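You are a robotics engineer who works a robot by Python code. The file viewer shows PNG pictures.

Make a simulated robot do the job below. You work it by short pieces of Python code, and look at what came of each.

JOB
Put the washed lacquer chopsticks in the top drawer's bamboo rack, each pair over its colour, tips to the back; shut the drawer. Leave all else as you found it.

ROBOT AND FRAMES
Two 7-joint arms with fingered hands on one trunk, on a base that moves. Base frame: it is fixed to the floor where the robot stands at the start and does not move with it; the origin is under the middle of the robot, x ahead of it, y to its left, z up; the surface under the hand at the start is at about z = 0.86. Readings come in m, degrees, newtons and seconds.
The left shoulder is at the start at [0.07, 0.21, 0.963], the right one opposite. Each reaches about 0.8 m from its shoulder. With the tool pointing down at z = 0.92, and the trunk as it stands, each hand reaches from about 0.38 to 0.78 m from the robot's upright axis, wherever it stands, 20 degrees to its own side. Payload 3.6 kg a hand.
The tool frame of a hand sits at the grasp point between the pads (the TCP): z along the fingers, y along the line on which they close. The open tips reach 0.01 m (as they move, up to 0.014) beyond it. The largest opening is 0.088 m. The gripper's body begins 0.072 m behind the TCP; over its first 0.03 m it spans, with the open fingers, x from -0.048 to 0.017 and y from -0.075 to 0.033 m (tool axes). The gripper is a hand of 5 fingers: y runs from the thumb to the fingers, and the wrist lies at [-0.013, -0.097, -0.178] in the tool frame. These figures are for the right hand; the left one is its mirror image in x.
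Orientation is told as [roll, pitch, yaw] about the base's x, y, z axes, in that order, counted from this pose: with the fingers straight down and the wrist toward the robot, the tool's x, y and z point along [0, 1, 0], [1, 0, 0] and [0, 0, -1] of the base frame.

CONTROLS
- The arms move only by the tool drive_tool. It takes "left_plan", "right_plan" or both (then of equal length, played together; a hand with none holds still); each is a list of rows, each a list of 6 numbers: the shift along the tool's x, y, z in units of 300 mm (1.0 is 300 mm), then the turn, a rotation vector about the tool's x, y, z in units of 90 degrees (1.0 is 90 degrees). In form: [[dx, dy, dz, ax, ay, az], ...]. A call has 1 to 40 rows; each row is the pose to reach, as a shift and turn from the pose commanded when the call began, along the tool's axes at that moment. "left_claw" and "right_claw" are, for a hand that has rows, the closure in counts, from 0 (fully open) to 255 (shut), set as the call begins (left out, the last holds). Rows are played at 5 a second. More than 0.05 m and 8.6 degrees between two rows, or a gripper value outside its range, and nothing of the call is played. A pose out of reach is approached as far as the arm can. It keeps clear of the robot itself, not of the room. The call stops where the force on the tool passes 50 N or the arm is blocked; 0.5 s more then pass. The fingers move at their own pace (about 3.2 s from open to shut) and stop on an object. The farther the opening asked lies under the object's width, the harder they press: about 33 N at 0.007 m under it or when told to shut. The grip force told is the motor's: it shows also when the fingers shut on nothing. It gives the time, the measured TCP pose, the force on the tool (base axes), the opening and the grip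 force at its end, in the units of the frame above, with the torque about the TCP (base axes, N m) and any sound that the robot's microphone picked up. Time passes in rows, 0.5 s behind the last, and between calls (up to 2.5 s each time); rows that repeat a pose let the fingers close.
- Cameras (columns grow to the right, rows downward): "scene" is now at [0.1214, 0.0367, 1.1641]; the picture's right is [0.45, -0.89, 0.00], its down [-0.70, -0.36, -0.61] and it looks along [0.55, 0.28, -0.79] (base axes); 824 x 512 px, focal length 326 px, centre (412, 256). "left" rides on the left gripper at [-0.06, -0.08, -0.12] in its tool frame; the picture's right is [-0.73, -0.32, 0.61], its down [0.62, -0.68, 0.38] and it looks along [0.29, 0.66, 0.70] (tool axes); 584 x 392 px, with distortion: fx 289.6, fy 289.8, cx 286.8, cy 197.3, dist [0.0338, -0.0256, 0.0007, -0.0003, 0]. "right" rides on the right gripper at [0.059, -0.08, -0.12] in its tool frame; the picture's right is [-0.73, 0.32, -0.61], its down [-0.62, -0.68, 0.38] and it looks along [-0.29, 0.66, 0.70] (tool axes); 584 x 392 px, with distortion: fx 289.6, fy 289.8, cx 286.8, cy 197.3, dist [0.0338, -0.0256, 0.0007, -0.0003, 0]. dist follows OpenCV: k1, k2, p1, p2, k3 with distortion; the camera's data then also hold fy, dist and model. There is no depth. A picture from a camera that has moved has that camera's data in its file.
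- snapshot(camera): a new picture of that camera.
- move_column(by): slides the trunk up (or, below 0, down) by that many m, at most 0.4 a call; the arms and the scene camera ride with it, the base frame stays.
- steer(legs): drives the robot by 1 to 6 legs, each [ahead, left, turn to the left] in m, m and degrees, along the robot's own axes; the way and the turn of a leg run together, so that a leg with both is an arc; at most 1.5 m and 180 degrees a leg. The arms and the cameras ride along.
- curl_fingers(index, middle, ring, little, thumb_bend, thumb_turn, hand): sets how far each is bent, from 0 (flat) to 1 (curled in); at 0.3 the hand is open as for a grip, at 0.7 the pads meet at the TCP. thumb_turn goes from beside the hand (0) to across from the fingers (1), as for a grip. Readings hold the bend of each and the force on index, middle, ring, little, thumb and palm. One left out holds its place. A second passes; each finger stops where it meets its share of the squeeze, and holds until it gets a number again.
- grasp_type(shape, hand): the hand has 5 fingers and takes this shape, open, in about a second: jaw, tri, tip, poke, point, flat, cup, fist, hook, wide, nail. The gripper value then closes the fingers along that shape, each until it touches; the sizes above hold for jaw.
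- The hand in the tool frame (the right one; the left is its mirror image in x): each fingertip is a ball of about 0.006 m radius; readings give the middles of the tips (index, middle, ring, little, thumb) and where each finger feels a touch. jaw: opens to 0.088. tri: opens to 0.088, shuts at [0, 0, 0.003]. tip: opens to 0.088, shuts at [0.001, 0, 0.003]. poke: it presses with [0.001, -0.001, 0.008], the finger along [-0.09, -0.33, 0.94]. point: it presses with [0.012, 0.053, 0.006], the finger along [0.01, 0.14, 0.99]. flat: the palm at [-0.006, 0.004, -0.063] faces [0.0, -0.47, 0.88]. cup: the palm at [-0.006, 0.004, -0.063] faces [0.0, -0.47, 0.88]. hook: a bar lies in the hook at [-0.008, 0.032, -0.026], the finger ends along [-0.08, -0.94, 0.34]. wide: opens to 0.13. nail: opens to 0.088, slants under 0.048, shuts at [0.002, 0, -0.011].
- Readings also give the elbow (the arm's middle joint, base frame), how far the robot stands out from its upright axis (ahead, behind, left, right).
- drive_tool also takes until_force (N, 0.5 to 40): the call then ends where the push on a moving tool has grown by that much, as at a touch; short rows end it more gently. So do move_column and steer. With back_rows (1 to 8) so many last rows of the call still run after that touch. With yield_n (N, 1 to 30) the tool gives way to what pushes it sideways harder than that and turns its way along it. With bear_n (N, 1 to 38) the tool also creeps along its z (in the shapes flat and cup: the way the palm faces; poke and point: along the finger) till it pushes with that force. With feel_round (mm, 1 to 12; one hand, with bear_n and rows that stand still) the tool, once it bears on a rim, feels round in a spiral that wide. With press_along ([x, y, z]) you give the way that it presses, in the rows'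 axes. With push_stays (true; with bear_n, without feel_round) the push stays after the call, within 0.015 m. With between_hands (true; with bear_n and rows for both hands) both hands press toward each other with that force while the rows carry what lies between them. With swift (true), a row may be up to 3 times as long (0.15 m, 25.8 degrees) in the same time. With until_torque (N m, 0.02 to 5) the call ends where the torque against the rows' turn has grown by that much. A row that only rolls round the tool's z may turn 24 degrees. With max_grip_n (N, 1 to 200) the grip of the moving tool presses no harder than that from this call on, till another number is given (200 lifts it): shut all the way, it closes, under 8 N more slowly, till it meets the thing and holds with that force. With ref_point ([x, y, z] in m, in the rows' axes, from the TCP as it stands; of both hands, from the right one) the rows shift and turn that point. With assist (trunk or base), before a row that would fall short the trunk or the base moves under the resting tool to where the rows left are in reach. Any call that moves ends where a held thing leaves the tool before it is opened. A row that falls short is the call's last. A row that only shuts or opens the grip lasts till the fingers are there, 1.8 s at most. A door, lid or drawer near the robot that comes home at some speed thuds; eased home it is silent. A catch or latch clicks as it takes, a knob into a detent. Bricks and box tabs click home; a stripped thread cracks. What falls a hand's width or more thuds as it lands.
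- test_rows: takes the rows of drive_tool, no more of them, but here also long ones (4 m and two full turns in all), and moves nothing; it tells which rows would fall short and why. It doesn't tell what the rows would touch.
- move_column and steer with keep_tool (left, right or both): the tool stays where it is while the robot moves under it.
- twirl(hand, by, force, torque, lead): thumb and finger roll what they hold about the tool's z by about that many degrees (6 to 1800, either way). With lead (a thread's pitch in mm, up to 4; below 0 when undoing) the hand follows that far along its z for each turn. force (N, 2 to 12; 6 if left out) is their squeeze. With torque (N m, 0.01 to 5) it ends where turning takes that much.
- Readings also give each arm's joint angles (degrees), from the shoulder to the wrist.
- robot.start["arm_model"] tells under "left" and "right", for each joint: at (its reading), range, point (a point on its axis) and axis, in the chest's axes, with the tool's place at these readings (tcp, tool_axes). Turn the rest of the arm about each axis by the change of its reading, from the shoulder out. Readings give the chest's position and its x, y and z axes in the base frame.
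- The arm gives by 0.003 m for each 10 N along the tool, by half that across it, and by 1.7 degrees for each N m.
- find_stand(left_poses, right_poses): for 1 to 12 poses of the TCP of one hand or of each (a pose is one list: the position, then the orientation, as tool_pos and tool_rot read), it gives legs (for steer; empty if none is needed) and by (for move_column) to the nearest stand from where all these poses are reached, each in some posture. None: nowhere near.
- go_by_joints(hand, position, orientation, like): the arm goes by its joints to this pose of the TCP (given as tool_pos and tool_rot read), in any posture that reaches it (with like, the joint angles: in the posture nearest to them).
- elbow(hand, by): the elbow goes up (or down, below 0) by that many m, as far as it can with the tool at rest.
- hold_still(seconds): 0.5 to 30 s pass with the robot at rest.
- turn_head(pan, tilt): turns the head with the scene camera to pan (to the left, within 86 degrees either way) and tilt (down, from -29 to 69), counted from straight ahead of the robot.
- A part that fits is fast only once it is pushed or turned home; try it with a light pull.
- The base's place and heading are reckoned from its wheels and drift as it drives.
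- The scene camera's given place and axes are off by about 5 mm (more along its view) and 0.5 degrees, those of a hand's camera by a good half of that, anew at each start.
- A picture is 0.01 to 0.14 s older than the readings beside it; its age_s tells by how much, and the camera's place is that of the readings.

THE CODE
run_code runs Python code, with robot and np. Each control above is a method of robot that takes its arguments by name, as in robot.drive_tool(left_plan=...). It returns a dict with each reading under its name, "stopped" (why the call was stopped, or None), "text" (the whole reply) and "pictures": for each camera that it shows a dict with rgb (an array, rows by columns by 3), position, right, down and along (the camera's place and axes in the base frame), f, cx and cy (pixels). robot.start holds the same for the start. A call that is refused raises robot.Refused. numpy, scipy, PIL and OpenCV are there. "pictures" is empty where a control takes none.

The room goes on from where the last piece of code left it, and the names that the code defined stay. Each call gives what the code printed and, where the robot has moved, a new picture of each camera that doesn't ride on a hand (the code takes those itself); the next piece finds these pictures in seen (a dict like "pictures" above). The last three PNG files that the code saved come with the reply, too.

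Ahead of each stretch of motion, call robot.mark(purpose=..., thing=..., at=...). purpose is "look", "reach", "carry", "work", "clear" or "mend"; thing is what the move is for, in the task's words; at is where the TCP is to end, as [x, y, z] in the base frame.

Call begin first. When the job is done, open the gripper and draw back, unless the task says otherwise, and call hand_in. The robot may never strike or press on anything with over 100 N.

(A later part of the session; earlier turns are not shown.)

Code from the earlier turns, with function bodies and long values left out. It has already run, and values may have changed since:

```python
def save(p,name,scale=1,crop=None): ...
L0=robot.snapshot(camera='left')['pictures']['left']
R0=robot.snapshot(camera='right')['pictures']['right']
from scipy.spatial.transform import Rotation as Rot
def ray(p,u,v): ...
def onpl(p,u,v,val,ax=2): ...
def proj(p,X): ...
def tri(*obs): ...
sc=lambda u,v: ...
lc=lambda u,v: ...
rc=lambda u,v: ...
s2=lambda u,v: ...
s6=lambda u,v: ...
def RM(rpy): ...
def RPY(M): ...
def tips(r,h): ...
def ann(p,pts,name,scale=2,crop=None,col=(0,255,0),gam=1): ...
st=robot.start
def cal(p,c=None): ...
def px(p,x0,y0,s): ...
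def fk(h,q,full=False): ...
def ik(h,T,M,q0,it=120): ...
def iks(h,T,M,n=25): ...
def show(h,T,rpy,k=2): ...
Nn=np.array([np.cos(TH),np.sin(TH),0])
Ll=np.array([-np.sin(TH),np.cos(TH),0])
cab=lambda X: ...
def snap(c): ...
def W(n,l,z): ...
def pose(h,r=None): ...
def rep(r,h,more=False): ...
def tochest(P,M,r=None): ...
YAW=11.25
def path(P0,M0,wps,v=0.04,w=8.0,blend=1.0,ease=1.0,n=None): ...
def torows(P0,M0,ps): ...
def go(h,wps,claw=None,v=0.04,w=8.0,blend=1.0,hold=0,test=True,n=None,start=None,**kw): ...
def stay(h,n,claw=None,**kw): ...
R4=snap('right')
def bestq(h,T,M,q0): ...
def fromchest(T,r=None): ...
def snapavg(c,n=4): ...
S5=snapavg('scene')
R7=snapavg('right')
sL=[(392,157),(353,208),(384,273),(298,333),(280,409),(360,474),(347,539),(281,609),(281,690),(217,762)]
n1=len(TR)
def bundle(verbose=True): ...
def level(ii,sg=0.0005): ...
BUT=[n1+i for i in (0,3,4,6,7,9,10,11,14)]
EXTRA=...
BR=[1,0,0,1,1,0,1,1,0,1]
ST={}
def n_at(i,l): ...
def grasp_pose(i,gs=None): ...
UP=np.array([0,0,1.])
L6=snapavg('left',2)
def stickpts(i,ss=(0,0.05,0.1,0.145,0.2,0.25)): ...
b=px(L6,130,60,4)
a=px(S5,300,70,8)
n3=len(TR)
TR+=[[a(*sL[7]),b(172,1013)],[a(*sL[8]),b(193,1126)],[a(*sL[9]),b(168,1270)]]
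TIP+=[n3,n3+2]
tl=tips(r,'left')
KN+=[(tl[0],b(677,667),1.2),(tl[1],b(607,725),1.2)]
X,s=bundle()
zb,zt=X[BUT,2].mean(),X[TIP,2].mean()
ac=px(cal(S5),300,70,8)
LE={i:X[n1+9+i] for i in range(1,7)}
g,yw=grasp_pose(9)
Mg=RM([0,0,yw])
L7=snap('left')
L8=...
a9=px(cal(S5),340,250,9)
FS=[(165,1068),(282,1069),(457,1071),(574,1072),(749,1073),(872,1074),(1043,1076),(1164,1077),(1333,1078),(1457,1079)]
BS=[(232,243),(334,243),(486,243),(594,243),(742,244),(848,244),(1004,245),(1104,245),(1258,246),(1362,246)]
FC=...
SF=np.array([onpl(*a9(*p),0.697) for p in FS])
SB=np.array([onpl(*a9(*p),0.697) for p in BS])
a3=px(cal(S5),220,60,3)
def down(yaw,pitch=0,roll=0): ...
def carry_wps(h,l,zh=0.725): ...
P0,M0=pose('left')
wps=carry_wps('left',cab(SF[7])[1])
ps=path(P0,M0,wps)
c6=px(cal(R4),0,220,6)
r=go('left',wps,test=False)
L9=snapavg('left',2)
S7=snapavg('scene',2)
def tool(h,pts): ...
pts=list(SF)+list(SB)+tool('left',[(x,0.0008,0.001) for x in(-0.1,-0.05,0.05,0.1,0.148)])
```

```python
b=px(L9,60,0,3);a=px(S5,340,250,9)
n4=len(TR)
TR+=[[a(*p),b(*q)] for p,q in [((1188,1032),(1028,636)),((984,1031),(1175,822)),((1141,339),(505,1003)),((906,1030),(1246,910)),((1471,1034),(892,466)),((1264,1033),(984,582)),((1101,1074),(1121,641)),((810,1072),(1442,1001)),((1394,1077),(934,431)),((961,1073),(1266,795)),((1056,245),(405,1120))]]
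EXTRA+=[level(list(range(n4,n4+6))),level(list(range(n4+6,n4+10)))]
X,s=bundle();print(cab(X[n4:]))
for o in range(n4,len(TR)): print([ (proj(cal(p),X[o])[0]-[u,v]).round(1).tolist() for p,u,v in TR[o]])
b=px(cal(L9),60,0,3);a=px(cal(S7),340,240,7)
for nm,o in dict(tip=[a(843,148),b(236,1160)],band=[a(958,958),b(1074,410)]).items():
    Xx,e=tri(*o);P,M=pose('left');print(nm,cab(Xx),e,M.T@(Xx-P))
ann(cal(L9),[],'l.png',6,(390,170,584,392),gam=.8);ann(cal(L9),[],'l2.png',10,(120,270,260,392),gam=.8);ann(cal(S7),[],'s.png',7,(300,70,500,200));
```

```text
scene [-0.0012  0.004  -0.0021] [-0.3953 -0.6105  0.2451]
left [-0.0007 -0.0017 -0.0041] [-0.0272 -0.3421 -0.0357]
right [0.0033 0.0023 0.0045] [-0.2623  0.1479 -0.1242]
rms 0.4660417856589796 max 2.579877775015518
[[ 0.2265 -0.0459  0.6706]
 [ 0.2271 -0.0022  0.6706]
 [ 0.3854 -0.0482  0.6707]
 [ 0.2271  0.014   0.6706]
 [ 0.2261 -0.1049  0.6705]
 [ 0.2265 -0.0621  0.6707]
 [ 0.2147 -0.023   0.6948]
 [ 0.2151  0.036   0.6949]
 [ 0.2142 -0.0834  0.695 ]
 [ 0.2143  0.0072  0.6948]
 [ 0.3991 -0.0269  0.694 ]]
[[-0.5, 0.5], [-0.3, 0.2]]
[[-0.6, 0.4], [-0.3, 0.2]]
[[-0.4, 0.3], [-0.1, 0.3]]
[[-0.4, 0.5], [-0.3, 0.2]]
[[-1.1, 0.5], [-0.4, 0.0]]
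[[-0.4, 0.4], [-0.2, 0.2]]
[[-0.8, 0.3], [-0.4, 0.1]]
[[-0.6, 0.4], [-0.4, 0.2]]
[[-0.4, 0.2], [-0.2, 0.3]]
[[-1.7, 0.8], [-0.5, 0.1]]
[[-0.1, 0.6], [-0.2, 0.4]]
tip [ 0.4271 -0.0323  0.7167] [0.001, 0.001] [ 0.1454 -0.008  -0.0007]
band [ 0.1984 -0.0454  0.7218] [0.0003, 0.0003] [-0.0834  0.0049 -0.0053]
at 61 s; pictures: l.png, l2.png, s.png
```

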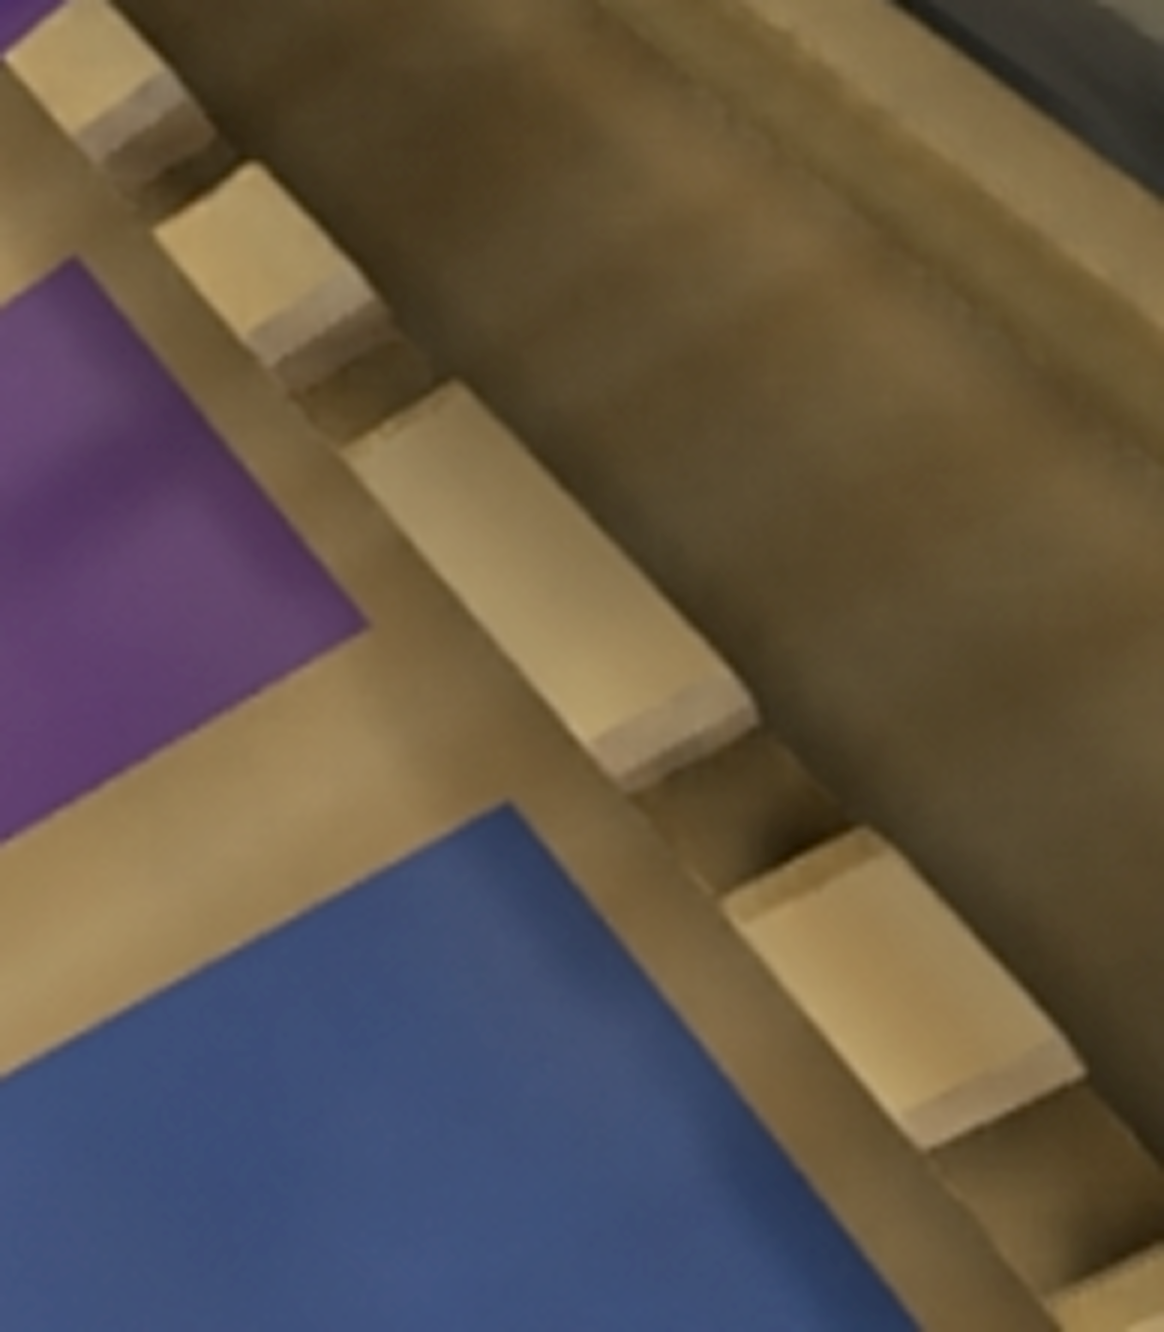

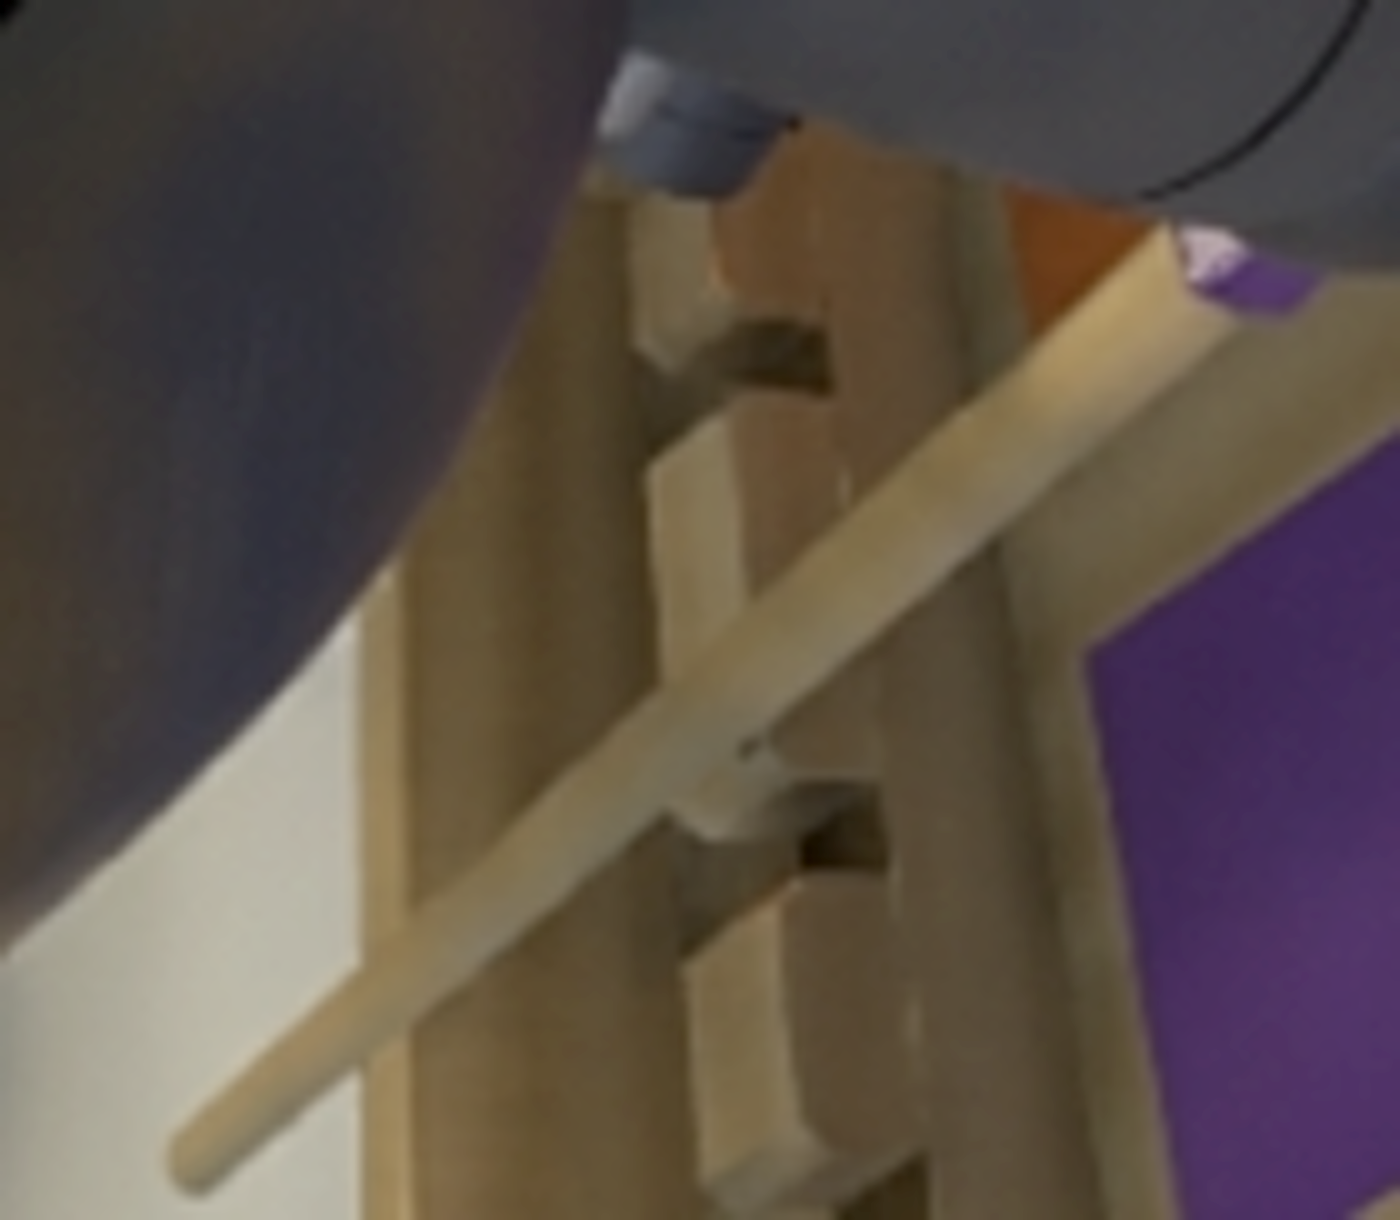

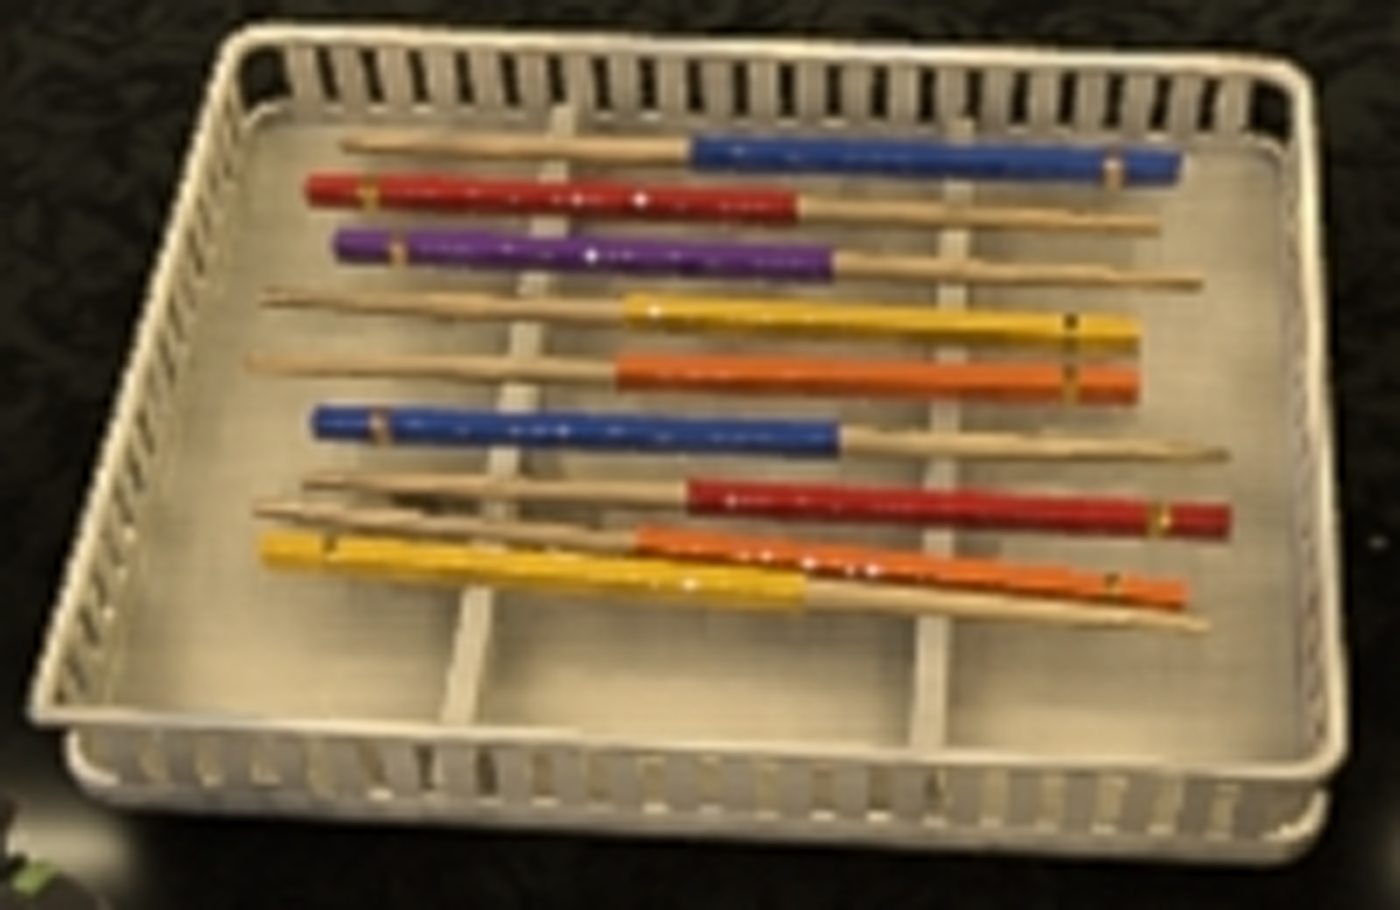

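```python
def onn(p,u,v,n): o,d=ray(p,u,v);return o+d*(n-o@Nn)/(d@Nn)
b=px(cal(L9),390,170,6)
print([cab(onpl(*b(*p),0.6948)) for p in [(238,341),(347,257),(590,745),(722,668),(897,1121),(1057,1036)]])
for p in [(153,231),(238,341),(271,370),(296,398),(345,450),(590,745),(630,792),(722,903),(740,922),(897,1121),(928,1150)]: print(p,cab(onn(*b(*p),0.2203)))
b=px(cal(L9),120,270,10)
print([cab(onpl(*b(*p),0.6948)) for p in [(775,900),(685,968),(800,1125),(703,1190),(725,415),(648,465)]])
for p in [(877,782),(887,870),(805,872),(775,900),(800,1125),(835,1165),(920,1155),(800,785)]: print(p,cab(onn(*b(*p),0.3933)))
for z in (0.695,0.699):
    print('back wall',cab(onpl(*b(400,750),z)),cab(onpl(*b(360,750),z)))
    b3=px(cal(L9),60,0,3);print('front wall',cab(onpl(*b3(993,230),z)),cab(onpl(*b3(1015,210),z)),cab(onpl(*b3(1400,545),z)),cab(onpl(*b3(1400,490),z)))
print('drawer front floor',cab(onpl(*b3(1002,195),0.665)))
P,M=pose('left')
for z in (0.7165,0.718): print('butt',cab(onpl(*b3(1187,328),z)),'tip',cab(onpl(*b3(235,1161),z)))
```

```text
[array([ 0.22  , -0.0187,  0.6948]), array([ 0.2096, -0.0194,  0.6948]), array([0.2198, 0.0175, 0.6948]), array([0.2104, 0.0174, 0.6948]), array([0.2203, 0.0416, 0.6948]), array([0.2106, 0.0414, 0.6948])]
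(153, 231) [0.2203 0.095  0.9432]
(238, 341) [ 0.2203 -0.2597  0.1256]
(271, 370) [0.2203 0.1002 0.9835]
(296, 398) [0.2203 0.092  0.9694]
(345, 450) [0.2203 0.0723 0.9259]
(590, 745) [0.2203 0.1159 1.2578]
(630, 792) [0.2203 0.1133 1.3051]
(722, 903) [ 0.2203 -0.7847 -7.4654]
(740, 922) [0.2203 0.1059 1.5332]
(897, 1121) [0.2203 0.0416 0.6917]
(928, 1150) [0.2203 0.0454 0.0555]
[array([ 0.3941, -0.0336,  0.6948]), array([ 0.4039, -0.0335,  0.6948]), array([ 0.3939, -0.0195,  0.6948]), array([ 0.404 , -0.0196,  0.6948]), array([ 0.394 , -0.0691,  0.6948]), array([ 0.4034, -0.07  ,  0.6948])]
(877, 782) [ 0.3933 -0.0414  0.6853]
(887, 870) [ 0.3933 -0.0353  0.6854]
(805, 872) [ 0.3933 -0.0351  0.6926]
(775, 900) [ 0.3933 -0.0333  0.6954]
(800, 1125) [ 0.3933 -0.0193  0.6953]
(835, 1165) [ 0.3933 -0.0168  0.6929]
(920, 1155) [ 0.3933 -0.017   0.6858]
(800, 785) [ 0.3933 -0.0411  0.6922]
back wall [ 0.4355 -0.0633  0.695 ] [ 0.4407 -0.0658  0.695 ]
front wall [ 0.1767 -0.1176  0.695 ] [ 0.1709 -0.1177  0.695 ] [ 0.1783 -0.0113  0.695 ] [ 0.1725 -0.0178  0.695 ]
back wall [ 0.4295 -0.0604  0.699 ] [ 0.4346 -0.0628  0.699 ]
front wall [ 0.1779 -0.1132  0.699 ] [ 0.1723 -0.1133  0.699 ] [ 0.1795 -0.0098  0.699 ] [ 0.1738 -0.0161  0.699 ]
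drawer front floor [ 0.1596 -0.1588  0.665 ]
butt [ 0.1781 -0.0481  0.7165] tip [ 0.4282 -0.0315  0.7165]
butt [ 0.1786 -0.047   0.718 ] tip [ 0.4257 -0.0306  0.718 ]
at 61 s; pictures: none, as the robot has not moved
```

```python
RK=dict(n=0.307,l=0.0346,yaw=np.radians(-0.56),z=0.6948)
def rk(s,t,dz=0,R_=None):
    R_=R_ or RK;c_,s_=np.cos(R_['yaw']),np.sin(R_['yaw'])
    return W(R_['n']+c_*s-s_*t,R_['l']+s_*s+c_*t,R_['z']+dz)
slot_t=lambda k:(2-k//2)*0.06+(0.012 if k%2==0 else -0.012)
def rackpts():
    return [rk(s,j*0.06+e*0.0218,-0.0242) for s in (-0.0795,0.0795) for j in range(-2,3) for e in (-1,1)]
def place_pose(h,B,T,k,z,level_=True):
    """tool pose that puts the held stick (now at B,T) on slot k at axis height z"""
    P,M=pose(h);C=(B+T)/2;d=(T-B)/np.linalg.norm(T-B);Cg=rk(0,slot_t(k));Cg[2]=z;dg=rk(1,0)-rk(0,0)
    a=np.arctan2(dg[1],dg[0])-np.arctan2(d[1],d[0]);Rz=Rot.from_rotvec([0,0,a]).as_matrix()
    if level_: Rz=Rot.from_rotvec(np.cross(Rz@d,dg)).as_matrix()@Rz
    return Cg+Rz@(P-C),Rz@M
B,T=W(0.1785,-0.047,0.7175),W(0.4275,-0.0315,0.7169)
P,M=pose('left');HB,HT=M.T@(B-P),M.T@(T-P);print(HB,HT)
Pg,Mp=place_pose('left',B,T,7,0.702);print(cab(Pg),RPY(Mp))
r=go('left',[(Pg,Mp)],v=0.008,w=2,blend=0.5,test=False)
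def view_place(h,k):
    global HC,SC
    HC=snapavg(h,2);SC=snapavg('scene',2)
    B,T=tool(h,[HB,HT]);print('held',cab(B),cab(T),'goal',cab(rk(-.1245,slot_t(k))),cab(rk(.1245,slot_t(k))))
    z=(B[2]+T[2])/2-RK['z']
    pts=rackpts()+[rk(s,slot_t(k),z) for s in (-.1245,-.092,-0.05,0.05,.092,.1245)]
    ann(cal(HC),pts,'h.png',3.5,(110,60,540,392) if h=='left' else (40,60,470,392),gam=.8);ann(cal(SC),pts,'s.png',7,(340,240,520,385),gam=.75)
view_place('left',7)
```

```text
[-0.1032  0.0065 -0.001 ] [ 0.1458 -0.0088 -0.0009]
[ 0.285  -0.0371  0.701 ] [  0.0375  -0.0916 -82.8222]
t 61.9 stop None | cab [ 0.2851 -0.0372  0.7039] [0.1, 0.0, -82.9] F [-0.1, -0.6, 0.5] gap 0.0039 grip 8.3 ff [3.5, 4.2, 0.0, 0.0, 7.7, 0.0] q [72.0, 12.1, -122.6, 108.7, 39.1, -29.3, 29.4]
    ['left_touch: [[-0.007, 0.0047, 0.003], [0.0073, 0.004, 0.0036], -, -, [0.0003, -0.0022, 0.0025]]', "left joints allow a turn about the tool's z of: [20.0, -60.0]"]
held [ 0.1817 -0.0362  0.7047] [ 0.4311 -0.039   0.705 ] goal [ 0.1818 -0.0362  0.6948] [ 0.4308 -0.0386  0.6948]
at 62 s; pictures: scene, h.png, s.png
```

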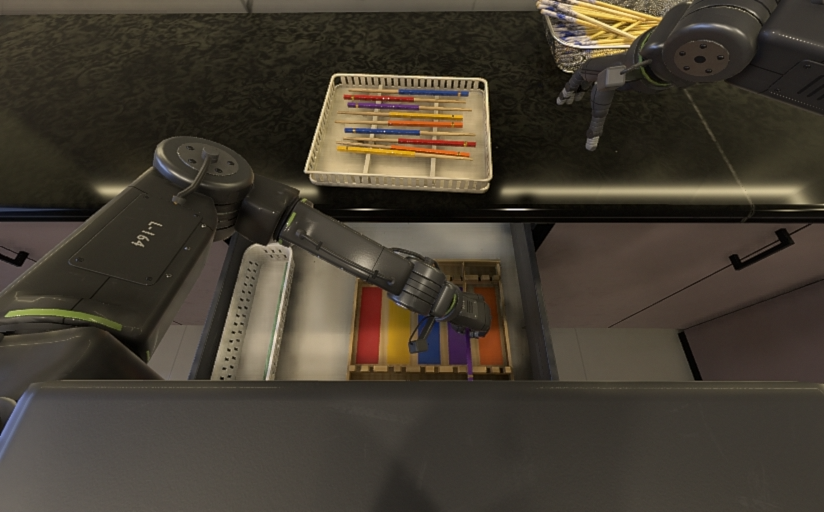

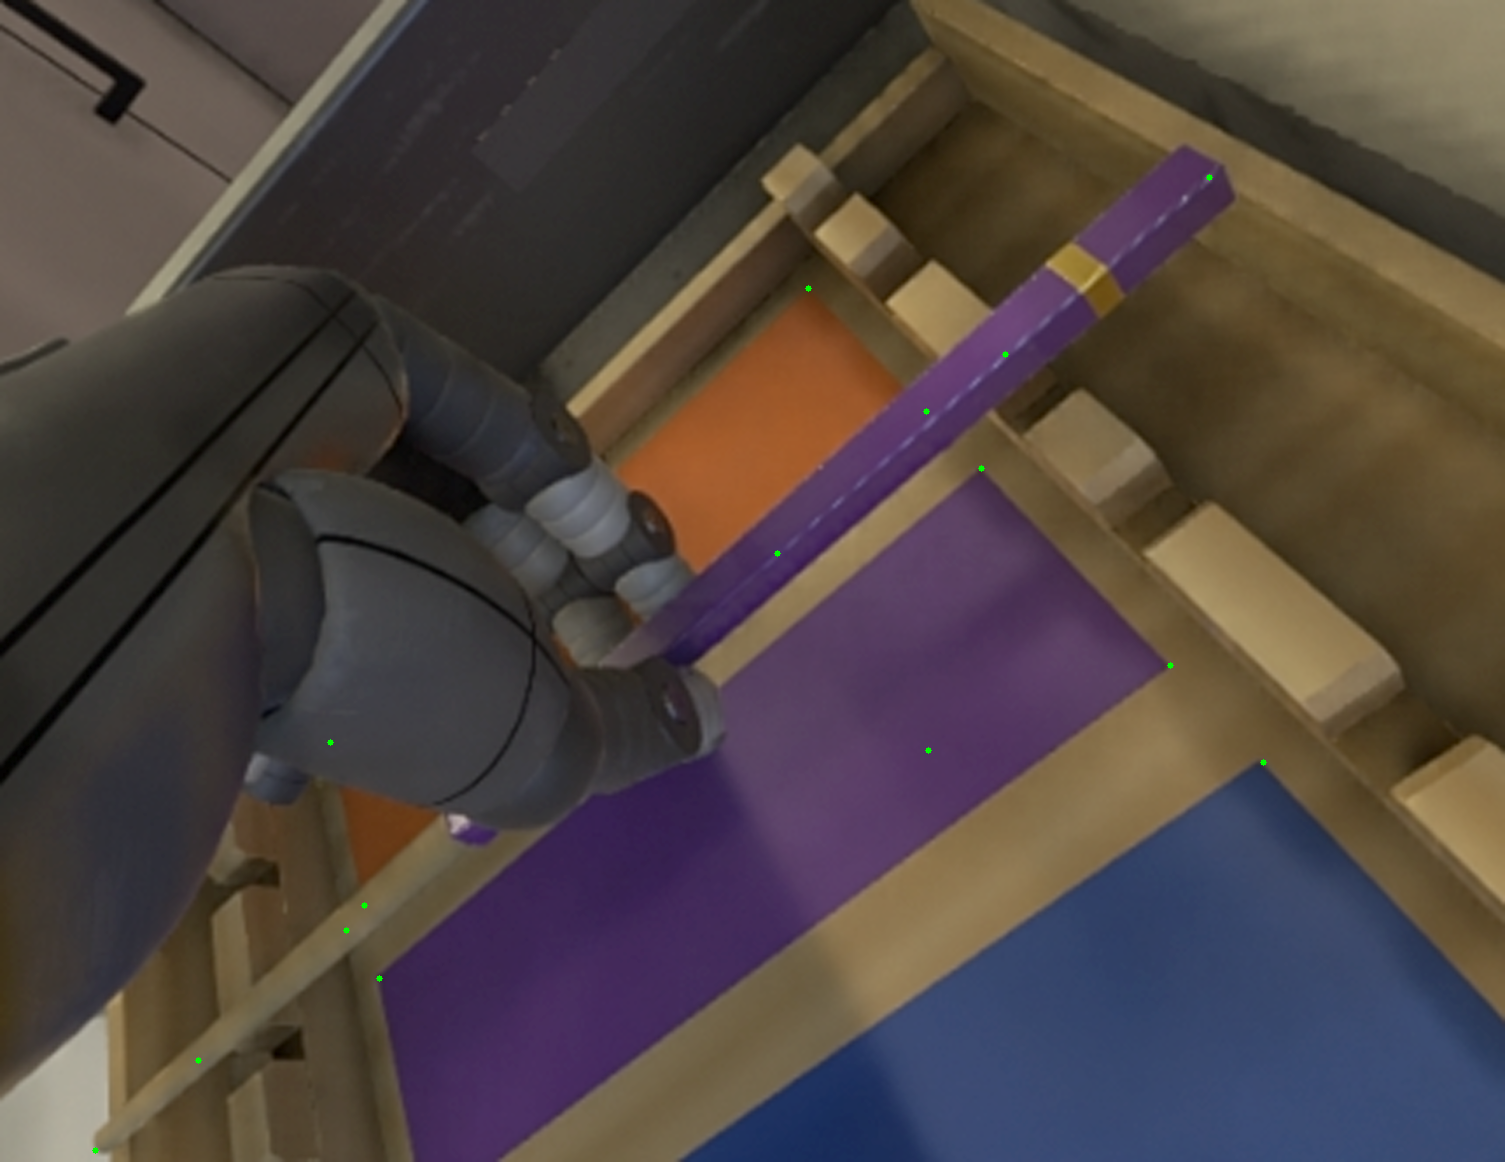

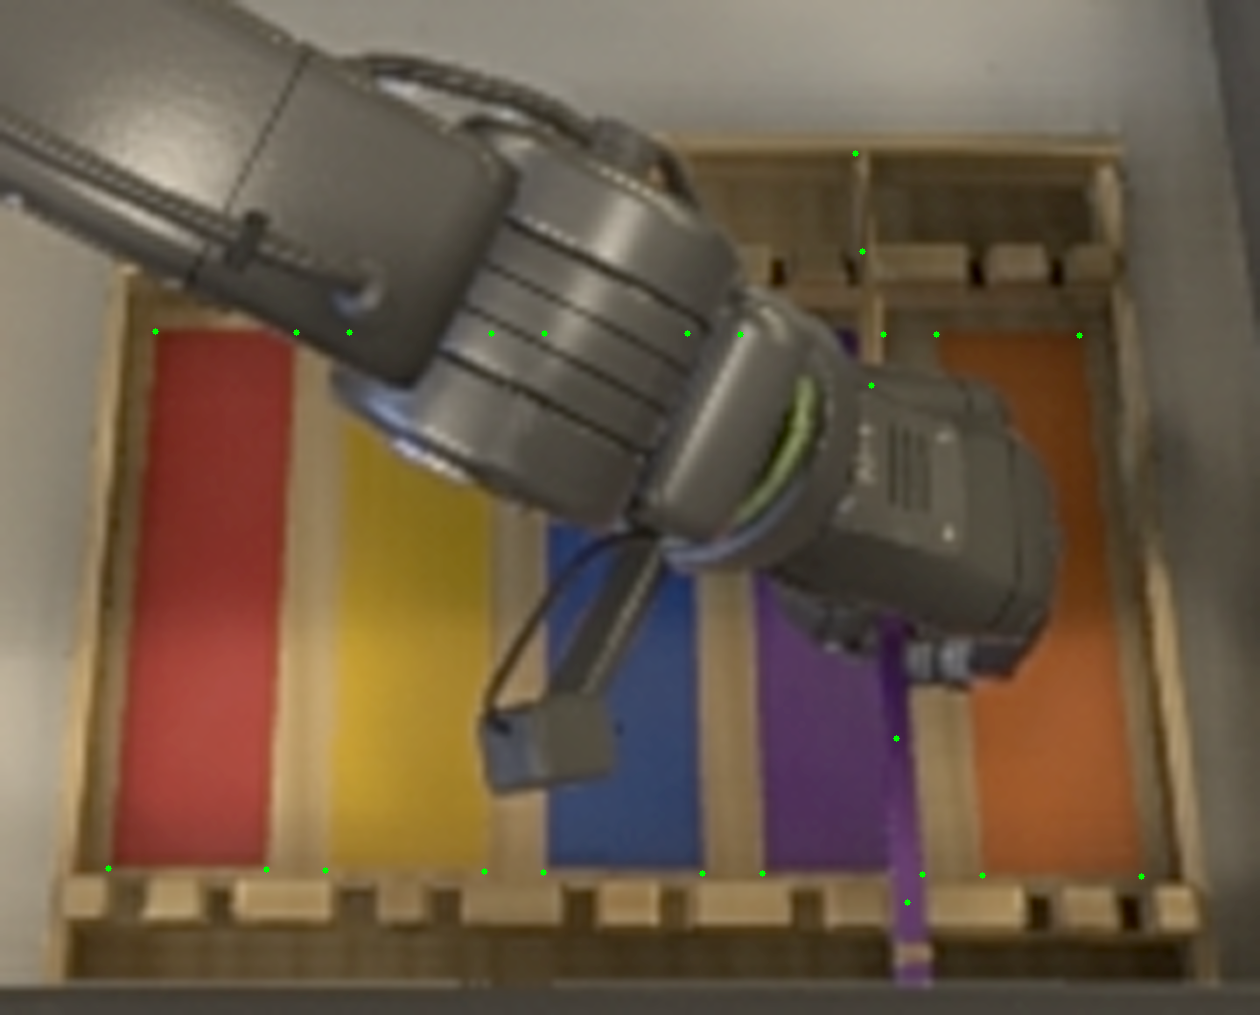

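```python
def camM(p):
    M=np.stack([p['right'],p['down'],p['along']],1);U,_,V=np.linalg.svd(M);return U@V
TC={}
for h,p in (('left',L0),('right',R0)):
    P,M=pose(h,st);TC[h]=(M.T@(p['position']-P),M.T@camM(p))
def pose_from(p):
    t,Rc=TC[p['cam']];M=camM(p)@Rc.T;return p['position']-M@t,M
for p in (L6,L7,L8,L9,HC): P,M=pose_from(p);print(cab(P),RPY(M))
B,T=tool('left',[HB,HT]);T=T-0.0006*Ll
Pg,Mp=place_pose('left',B,T,7,0.6885,False)
r=go('left',[(Pg,Mp)],v=0.005,w=2,blend=0.5,test=False,until_force=3)
view_place('left',7)
```

```text
[0.5294 0.07   0.906 ] [0.0229 0.0468 6.3788]
[0.5308 0.0705 0.8792] [0.0656 0.1544 6.3639]
[0.5307 0.0706 0.879 ] [0.0637 0.089  6.3792]
[ 0.2802 -0.0397  0.7169] [ -0.2289  -0.1298 -78.7665]
[ 0.2829 -0.0371  0.7037] [ -0.0421  -0.0713 -82.9673]
t 63.3 stop None | cab [ 0.2857 -0.0363  0.6898] [0.1, 0.0, -82.9] F [-0.2, 0.5, -0.7] gap 0.0039 grip 8.1 ff [4.0, 3.9, 0.0, 0.1, 7.9, 0.0] q [68.1, 12.8, -120.8, 106.0, 40.2, -29.5, 24.4]
    ['left_touch: [[-0.0071, 0.0046, 0.0024], [0.0065, 0.0041, 0.0021], -, -, [-0.0008, -0.0023, 0.0031]]', "left joints allow a turn about the tool's z of: [20.0, -60.0]"]
held [ 0.1823 -0.0353  0.6906] [ 0.4317 -0.0381  0.6909] goal [ 0.1818 -0.0362  0.6948] [ 0.4308 -0.0386  0.6948]
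at 63 s; pictures: scene, h.png, s.png
```

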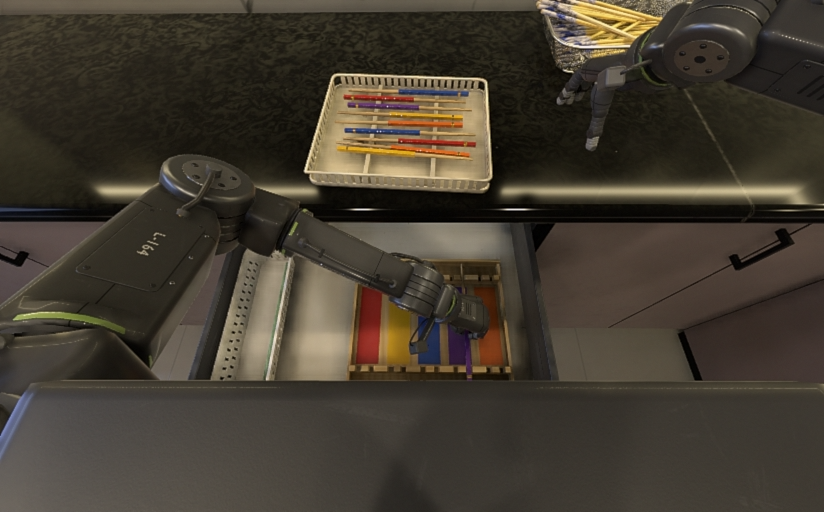

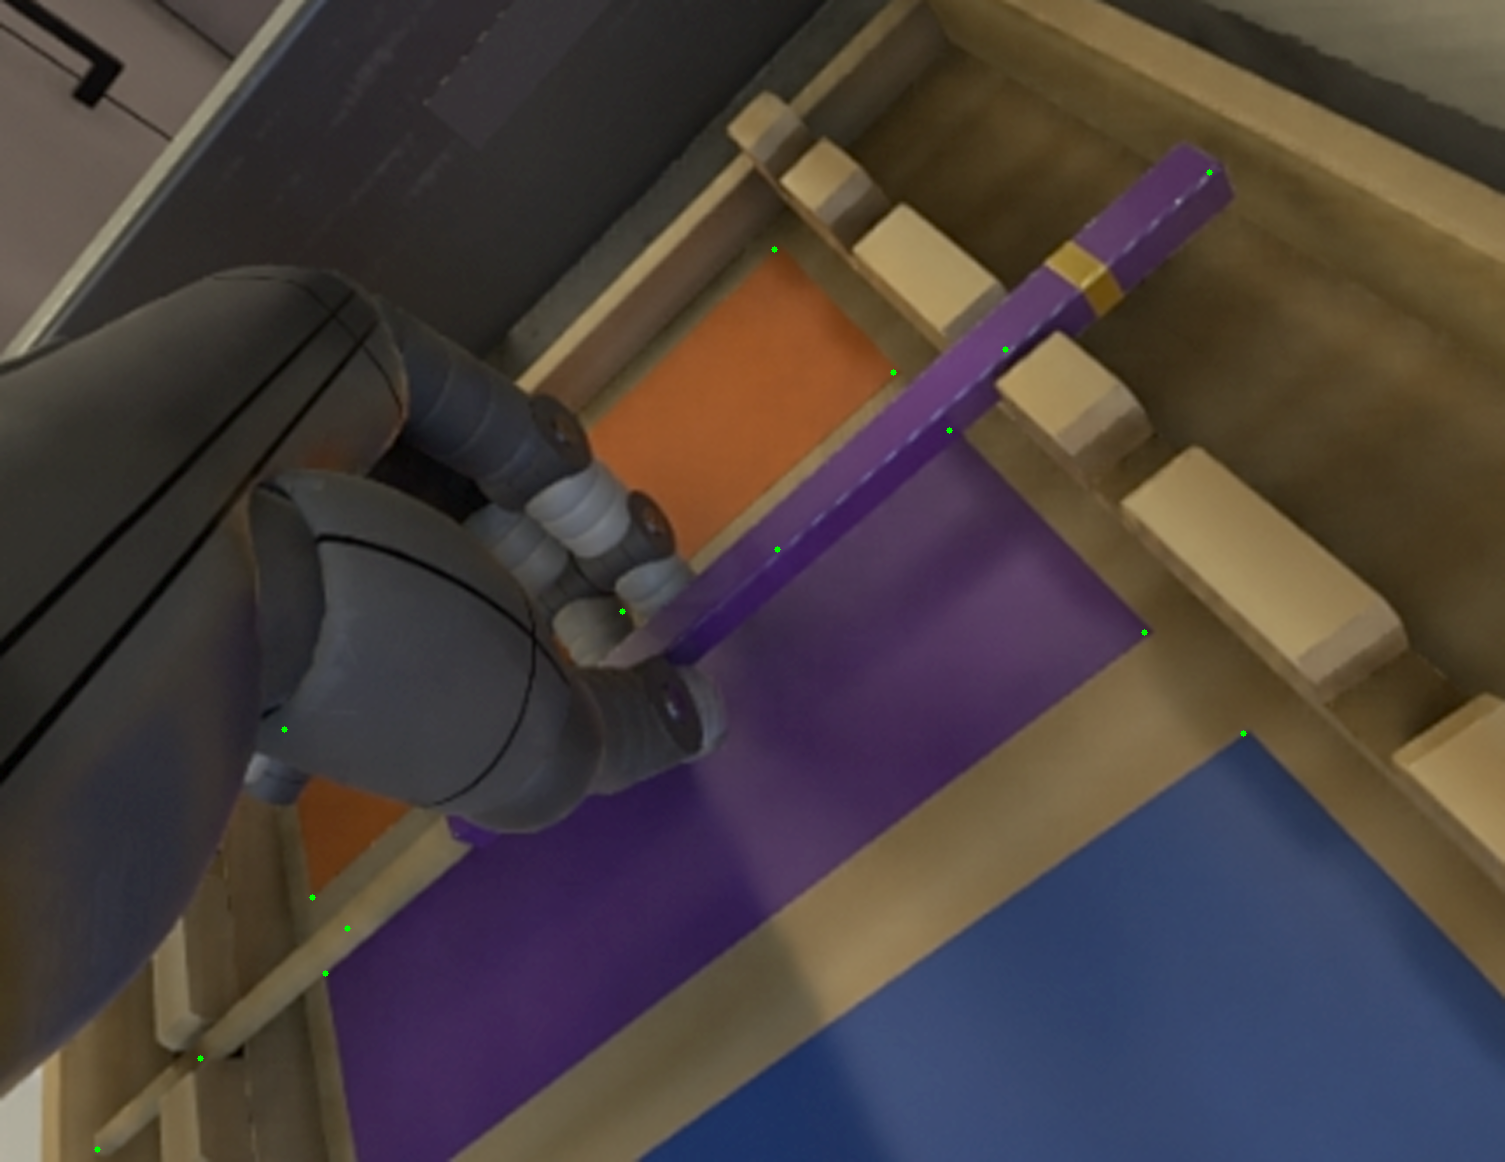

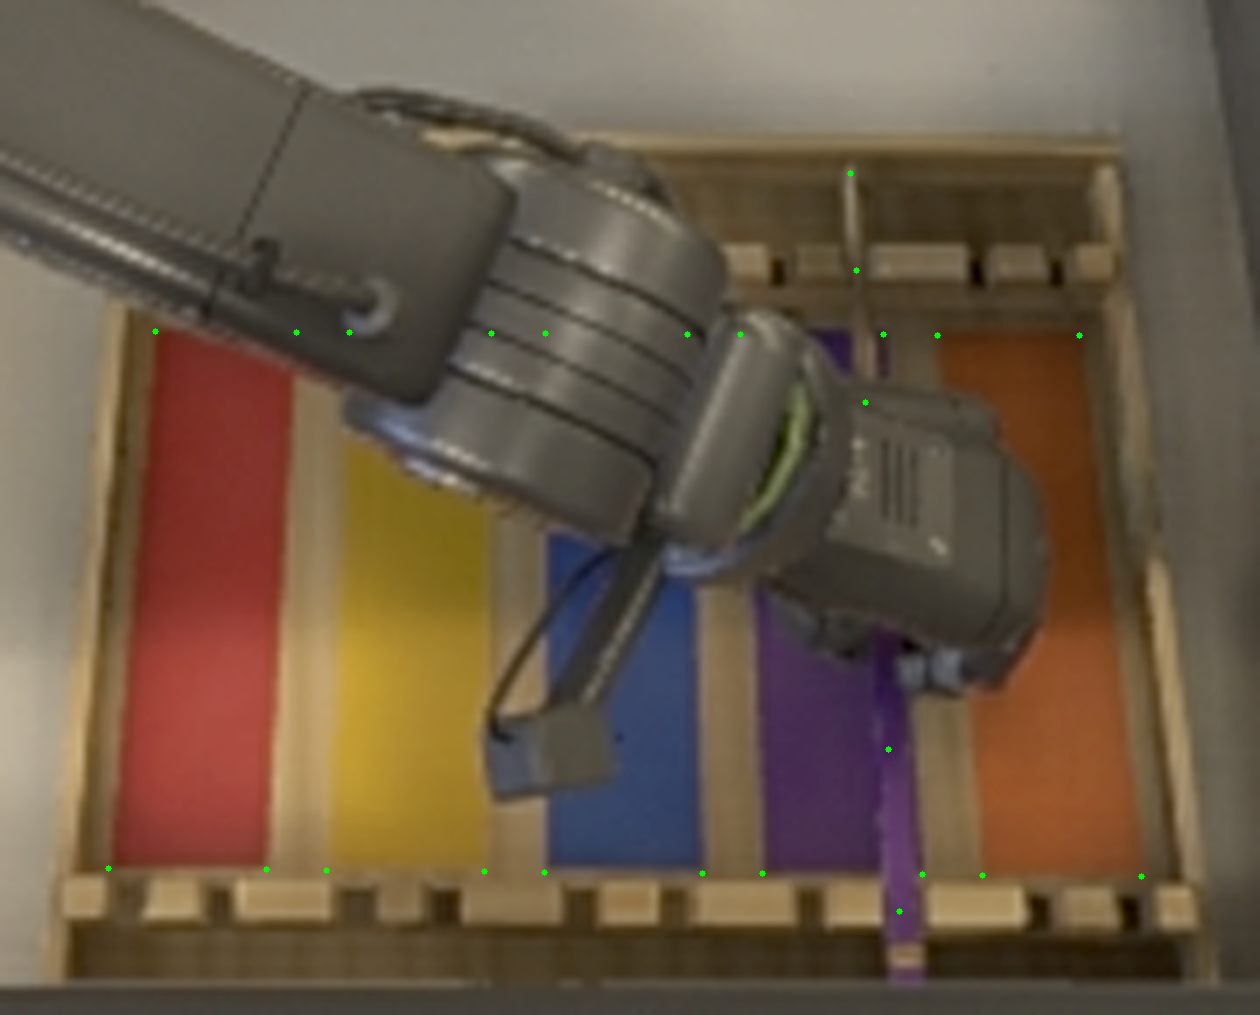

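```python
CMD={};NC={}
def setcmd(h,ps):
    CMD[h]=(np.mean([p for p,m in ps],0),Rot.from_matrix([m for p,m in ps]).mean().as_matrix());NC[h]=len(ps)
def upd(h,P,M):
    NC[h]=min(NC[h]+1,5);k=1/NC[h];p,m=CMD[h]
    if np.linalg.norm(P-p)>0.006: print('  off',h,cab(P-p));k=1;NC[h]=1
    CMD[h]=(p+k*(P-p),m@Rot.from_rotvec(k*Rot.from_matrix(m.T@M).as_rotvec()).as_matrix())
setcmd('left',[pose('left'),pose_from(HC)]);setcmd('right',[pose('right'),pose_from(R7)])
def mv(plans,claws={},v=0.04,w=8.0,blend=1.0,nmin=0,test=True,**kw):
    N=max([nmin]+[len(path(*CMD[h],plans[h],v,w,blend)) for h in plans]);a={};end={}
    for h in plans:
        ps=path(*CMD[h],plans[h],v,w,blend,n=N);a[h+'_plan']=torows(*CMD[h],ps);end[h]=ps[-1]
    if test:
        t=robot.test_rows(**a)
        if 'every row is in reach' not in t['text'] or 'fall short' in t['text']: print(t['text'][:600]);raise RuntimeError('short')
    for h in claws: a[h+'_claw']=int(claws[h])
    r=robot.drive_tool(**a,**kw)
    for h in plans:
        rep(r,h)
        if r['stopped']: setcmd(h,[pose(h)])
        else: CMD[h]=end[h];upd(h,*pose(h))
    return r
def claw(h,c,**kw):
    r=stay(h,1,c,**kw);upd(h,*pose(h));return r
b=px(cal(L7),200,130,4);P,M=pose_from(L7)
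for uv in [(375,300),(275,190)]:
    o,d=ray(*b(*uv));o=M.T@(o-P);d=M.T@d;print('finger joint',o+d*(-0.0135-o[0])/d[0])
a=px(cal(S7),300,70,7)
off=np.mean([ST[5][0]-onpl(*a(313,422),zb),ST[6][0]-onpl(*a(1231,522),zb),ST[4][0]-onpl(*a(1138,386),zb)],0);print('off',cab(off))
ST[7]=(onpl(*a(1185,594),zb)+off,onpl(*a(254,508),zt)+off);ST[8]=(onpl(*a(260,548),zb)+off,onpl(*a(1209,626),zt)+off)
g,yw=grasp_pose(8);print(cab(g),yw,[round(n_at(7,l)-n_at(8,l),4) for l in (0.0,0.06,0.1,0.15,0.2)])
WAIT={'left':(W(0.50,0.33,0.96),down(-15,-10)),'right':(W(0.50,-0.17,0.96),down(15,-10))}
robot.mark(purpose='clear',thing='purple lacquer chopstick',at=WAIT['left'][0].tolist())
r=claw('left',214)
def out_wps(h,l_to):
    P,M=CMD[h];c=cab(P);sg=-1 if h=='left' else 1
    return [(P+0.035*UP,M,0.016),(W(0.31,(2*c[1]+l_to)/3,0.86),down(sg*65,-5)),(W(0.40,(c[1]+2*l_to)/3,0.945),down(sg*38,-10))]
r=rep(robot.grasp_type(shape='tri',hand='right'),'right',True)
robot.mark(purpose='reach',thing='yellow lacquer chopstick',at=g.tolist())
r=mv({'left':out_wps('left',0.33)+[WAIT['left']],'right':[(W(0.55,0.06,0.94),RM([0,-10,yw])),(g-0.008*Nn+0.024*UP,RM([0,-10,yw]),0.02)]},{'right':214})
rep(r,'right',True)
R8=snapavg('right',2);L10=snapavg('left',2);S8=snapavg('scene',2)
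pts=stickpts(8)+stickpts(7)+stickpts(6)+stickpts(5)+list(tips(r,'right'))
ann(cal(R8),pts,'r.png',4,(60,40,450,392));ann(cal(L10),pts,'l.png',3,(150,0,584,250));ann(cal(S8),[],'s.png',7,(340,240,520,385),gam=.75);
```

```text
finger joint [-0.0135  0.0187 -0.0089]
finger joint [-0.0135  0.0322 -0.0243]
off [0.0016 0.0011 0.    ]
[0.571  0.1064 0.8797] 4.463825961361225 [np.float64(0.0104), np.float64(0.0118), np.float64(0.0128), np.float64(0.0141), np.float64(0.0153)]
t 64.9 stop None | cab [ 0.2857 -0.0362  0.6893] [0.1, 0.0, -82.9] F [-0.8, -0.2, 0.4] gap 0.0136 grip 0.1 ff [0.0, 0.0, 0.0, 0.0, 0.0, 0.0] q [68.0, 12.9, -120.8, 105.9, 40.1, -29.5, 24.4]
    ['left_mean force: [-0.05, -0.1, 0.06]', 'right_mean force: [0.27, -0.06, 0.08]', "left joints allow a turn about the tool's z of: [20.0, -60.0]"]
    tips [[-0.0071, 0.0128, 0.0029], [0.0069, 0.0132, 0.0024], [0.0211, -0.0064, -0.0477], [0.03, -0.0072, -0.0529], [0.0005, -0.015, 0.0026]] bend [0.64, 0.64, 0.96, 0.97, 0.64, 1.0] elbow [0.354  0.311  1.0062]
t 65.8 stop None | cab [ 0.5291 -0.1832  0.9814] [0.2, 0.2, 21.0] F [0.7, -1.0, 0.0] gap 0.0863 grip 0.0 ff [0.1, 0.1, 0.1, 0.0, 0.0, 0.0] q [103.5, 65.3, -101.1, 117.0, 68.9, -61.8, 48.4]
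    tips [[0.0078, 0.049, 0.0028], [-0.0068, 0.0499, 0.0026], [-0.0206, -0.0064, -0.0419], [-0.0315, -0.0074, -0.0476], [0.0, -0.05, 0.0003]] bend [0.31, 0.3, 0.92, 0.92, 0.3, 0.97] elbow [ 0.224  -0.4189  1.1625]
left hand would fall short: row 9, 10, 11, 12, 13, 14, 15 (row 9: joint 4 at its end (1 is at the shoulder); short by 0.033 m and 6.0 degrees; another posture of the arm reaches the last pose; with assist the robot looks for a place from which the rows are in reach)
left fingertips at the last pose, as now bent (base frame): [[0.438, 0.415, 0.958], [0.439, 0.428, 0.958], [0.412, 0.444, 1.004], [0.411, 0.454, 1.009], [0.412, 0.423, 0.953]]
right fingertips at the last pose, as now bent (base frame): [[0.579, 0.226, 0.909], [0.581, 0.213, 0.908], [0.519, 0.194, 0.943], [0.517, 0.184, 0.948], [0.
Traceback (most recent call last):
  File "code36", line 41, in <module>
    r=mv({'left':out_wps('left',0.33)+[WAIT['left']],'right':[(W(0.55,0.06,0.94),RM([0,-10,yw])),(g-0.008*Nn+0.024*UP,RM([0,-10,yw]),0.02)]},{'right':214})
  File "code36", line 16, in mv
    if 'every row is in reach' not in t['text'] or 'fall short' in t['text']: print(t['text'][:600]);raise RuntimeError('short')
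                                                                                                     ^^^^^^^^^^^^^^^^^^^^^^^^^^^
RuntimeError: short
at 66 s; pictures: scene
```

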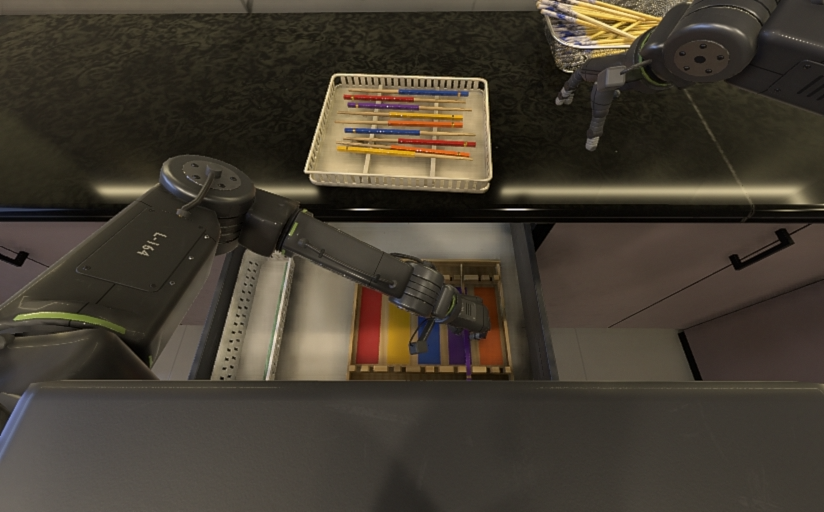

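```python
WAIT={'left':(W(0.53,0.32,0.955),down(-15,-10)),'right':(W(0.53,-0.17,0.955),down(15,-10))}
def out_wps(h,l_to):
    P,M=CMD[h];c=cab(P);sg=-1 if h=='left' else 1
    f=(lambda l,m:min(l,0.058+m)) if h=='left' else (lambda l,m:max(l,0.058-m))
    return [(P+0.035*UP,M,0.016),(W(0.34,f(0.8*c[1]+0.2*l_to,0.03),0.865),down(sg*65,-2)),(W(0.45,f(0.5*c[1]+0.5*l_to,0.09),0.94),down(sg*38,-6))]
r=mv({'left':out_wps('left',0.32)+[WAIT['left']],'right':[(W(0.55,0.06,0.94),RM([0,-10,yw])),(g-0.008*Nn+0.024*UP,RM([0,-10,yw]),0.02)]},{'right':214})
rep(r,'right',True)
R8=snapavg('right',2);L10=snapavg('left',2);S8=snapavg('scene',2)
pts=stickpts(8)+stickpts(7)+stickpts(6)+stickpts(5)+list(tips(r,'right'))
ann(cal(R8),pts,'r.png',4,(60,40,450,392));ann(cal(L10),pts,'l.png',3,(150,0,584,250));ann(cal(S8),[],'s.png',7,(340,240,520,385),gam=.75);
```

```text
t 70.8 stop None | cab [0.5292 0.3244 0.9564] [0.0, -10.3, -3.8] F [-0.8, -0.2, 0.1] gap 0.0136 grip 0.0 ff [0.0, 0.0, 0.0, 0.0, 0.1, 0.0] q [89.3, 75.5, -93.0, 121.8, 56.8, -48.5, 44.2]
    ["left joints allow a turn about the tool's z of: [120.0, -120.0]", "right joints allow a turn about the tool's z of: [50.0, -60.0]"]
t 70.8 stop None | cab [0.562  0.1078 0.902 ] [0.2, -9.9, 4.4] F [0.2, -0.2, 0.3] gap 0.0125 grip 0.1 ff [0.1, 0.0, 0.0, 0.1, 0.0, 0.1] q [102.2, 4.7, -116.9, 95.4, 51.1, -73.5, 111.3]
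    ["left joints allow a turn about the tool's z of: [120.0, -120.0]", "right joints allow a turn about the tool's z of: [50.0, -60.0]"]
t 70.8 stop None | cab [0.562  0.1078 0.902 ] [0.2, -9.9, 4.4] F [0.2, -0.2, 0.3] gap 0.0125 grip 0.1 ff [0.1, 0.0, 0.0, 0.1, 0.0, 0.1] q [102.2, 4.7, -116.9, 95.4, 51.1, -73.5, 111.3]
    ["left joints allow a turn about the tool's z of: [120.0, -120.0]", "right joints allow a turn about the tool's z of: [50.0, -60.0]"]
    tips [[0.0071, 0.0127, 0.0044], [-0.0074, 0.0128, 0.0024], [-0.0213, -0.0056, -0.0458], [-0.031, -0.0066, -0.0521], [0.0, -0.0133, 0.0031]] bend [0.63, 0.64, 0.95, 0.96, 0.64, 1.0] elbow [ 0.3811 -0.1483  1.1848]
at 71 s; pictures: scene, r.png, l.png, s.png
```

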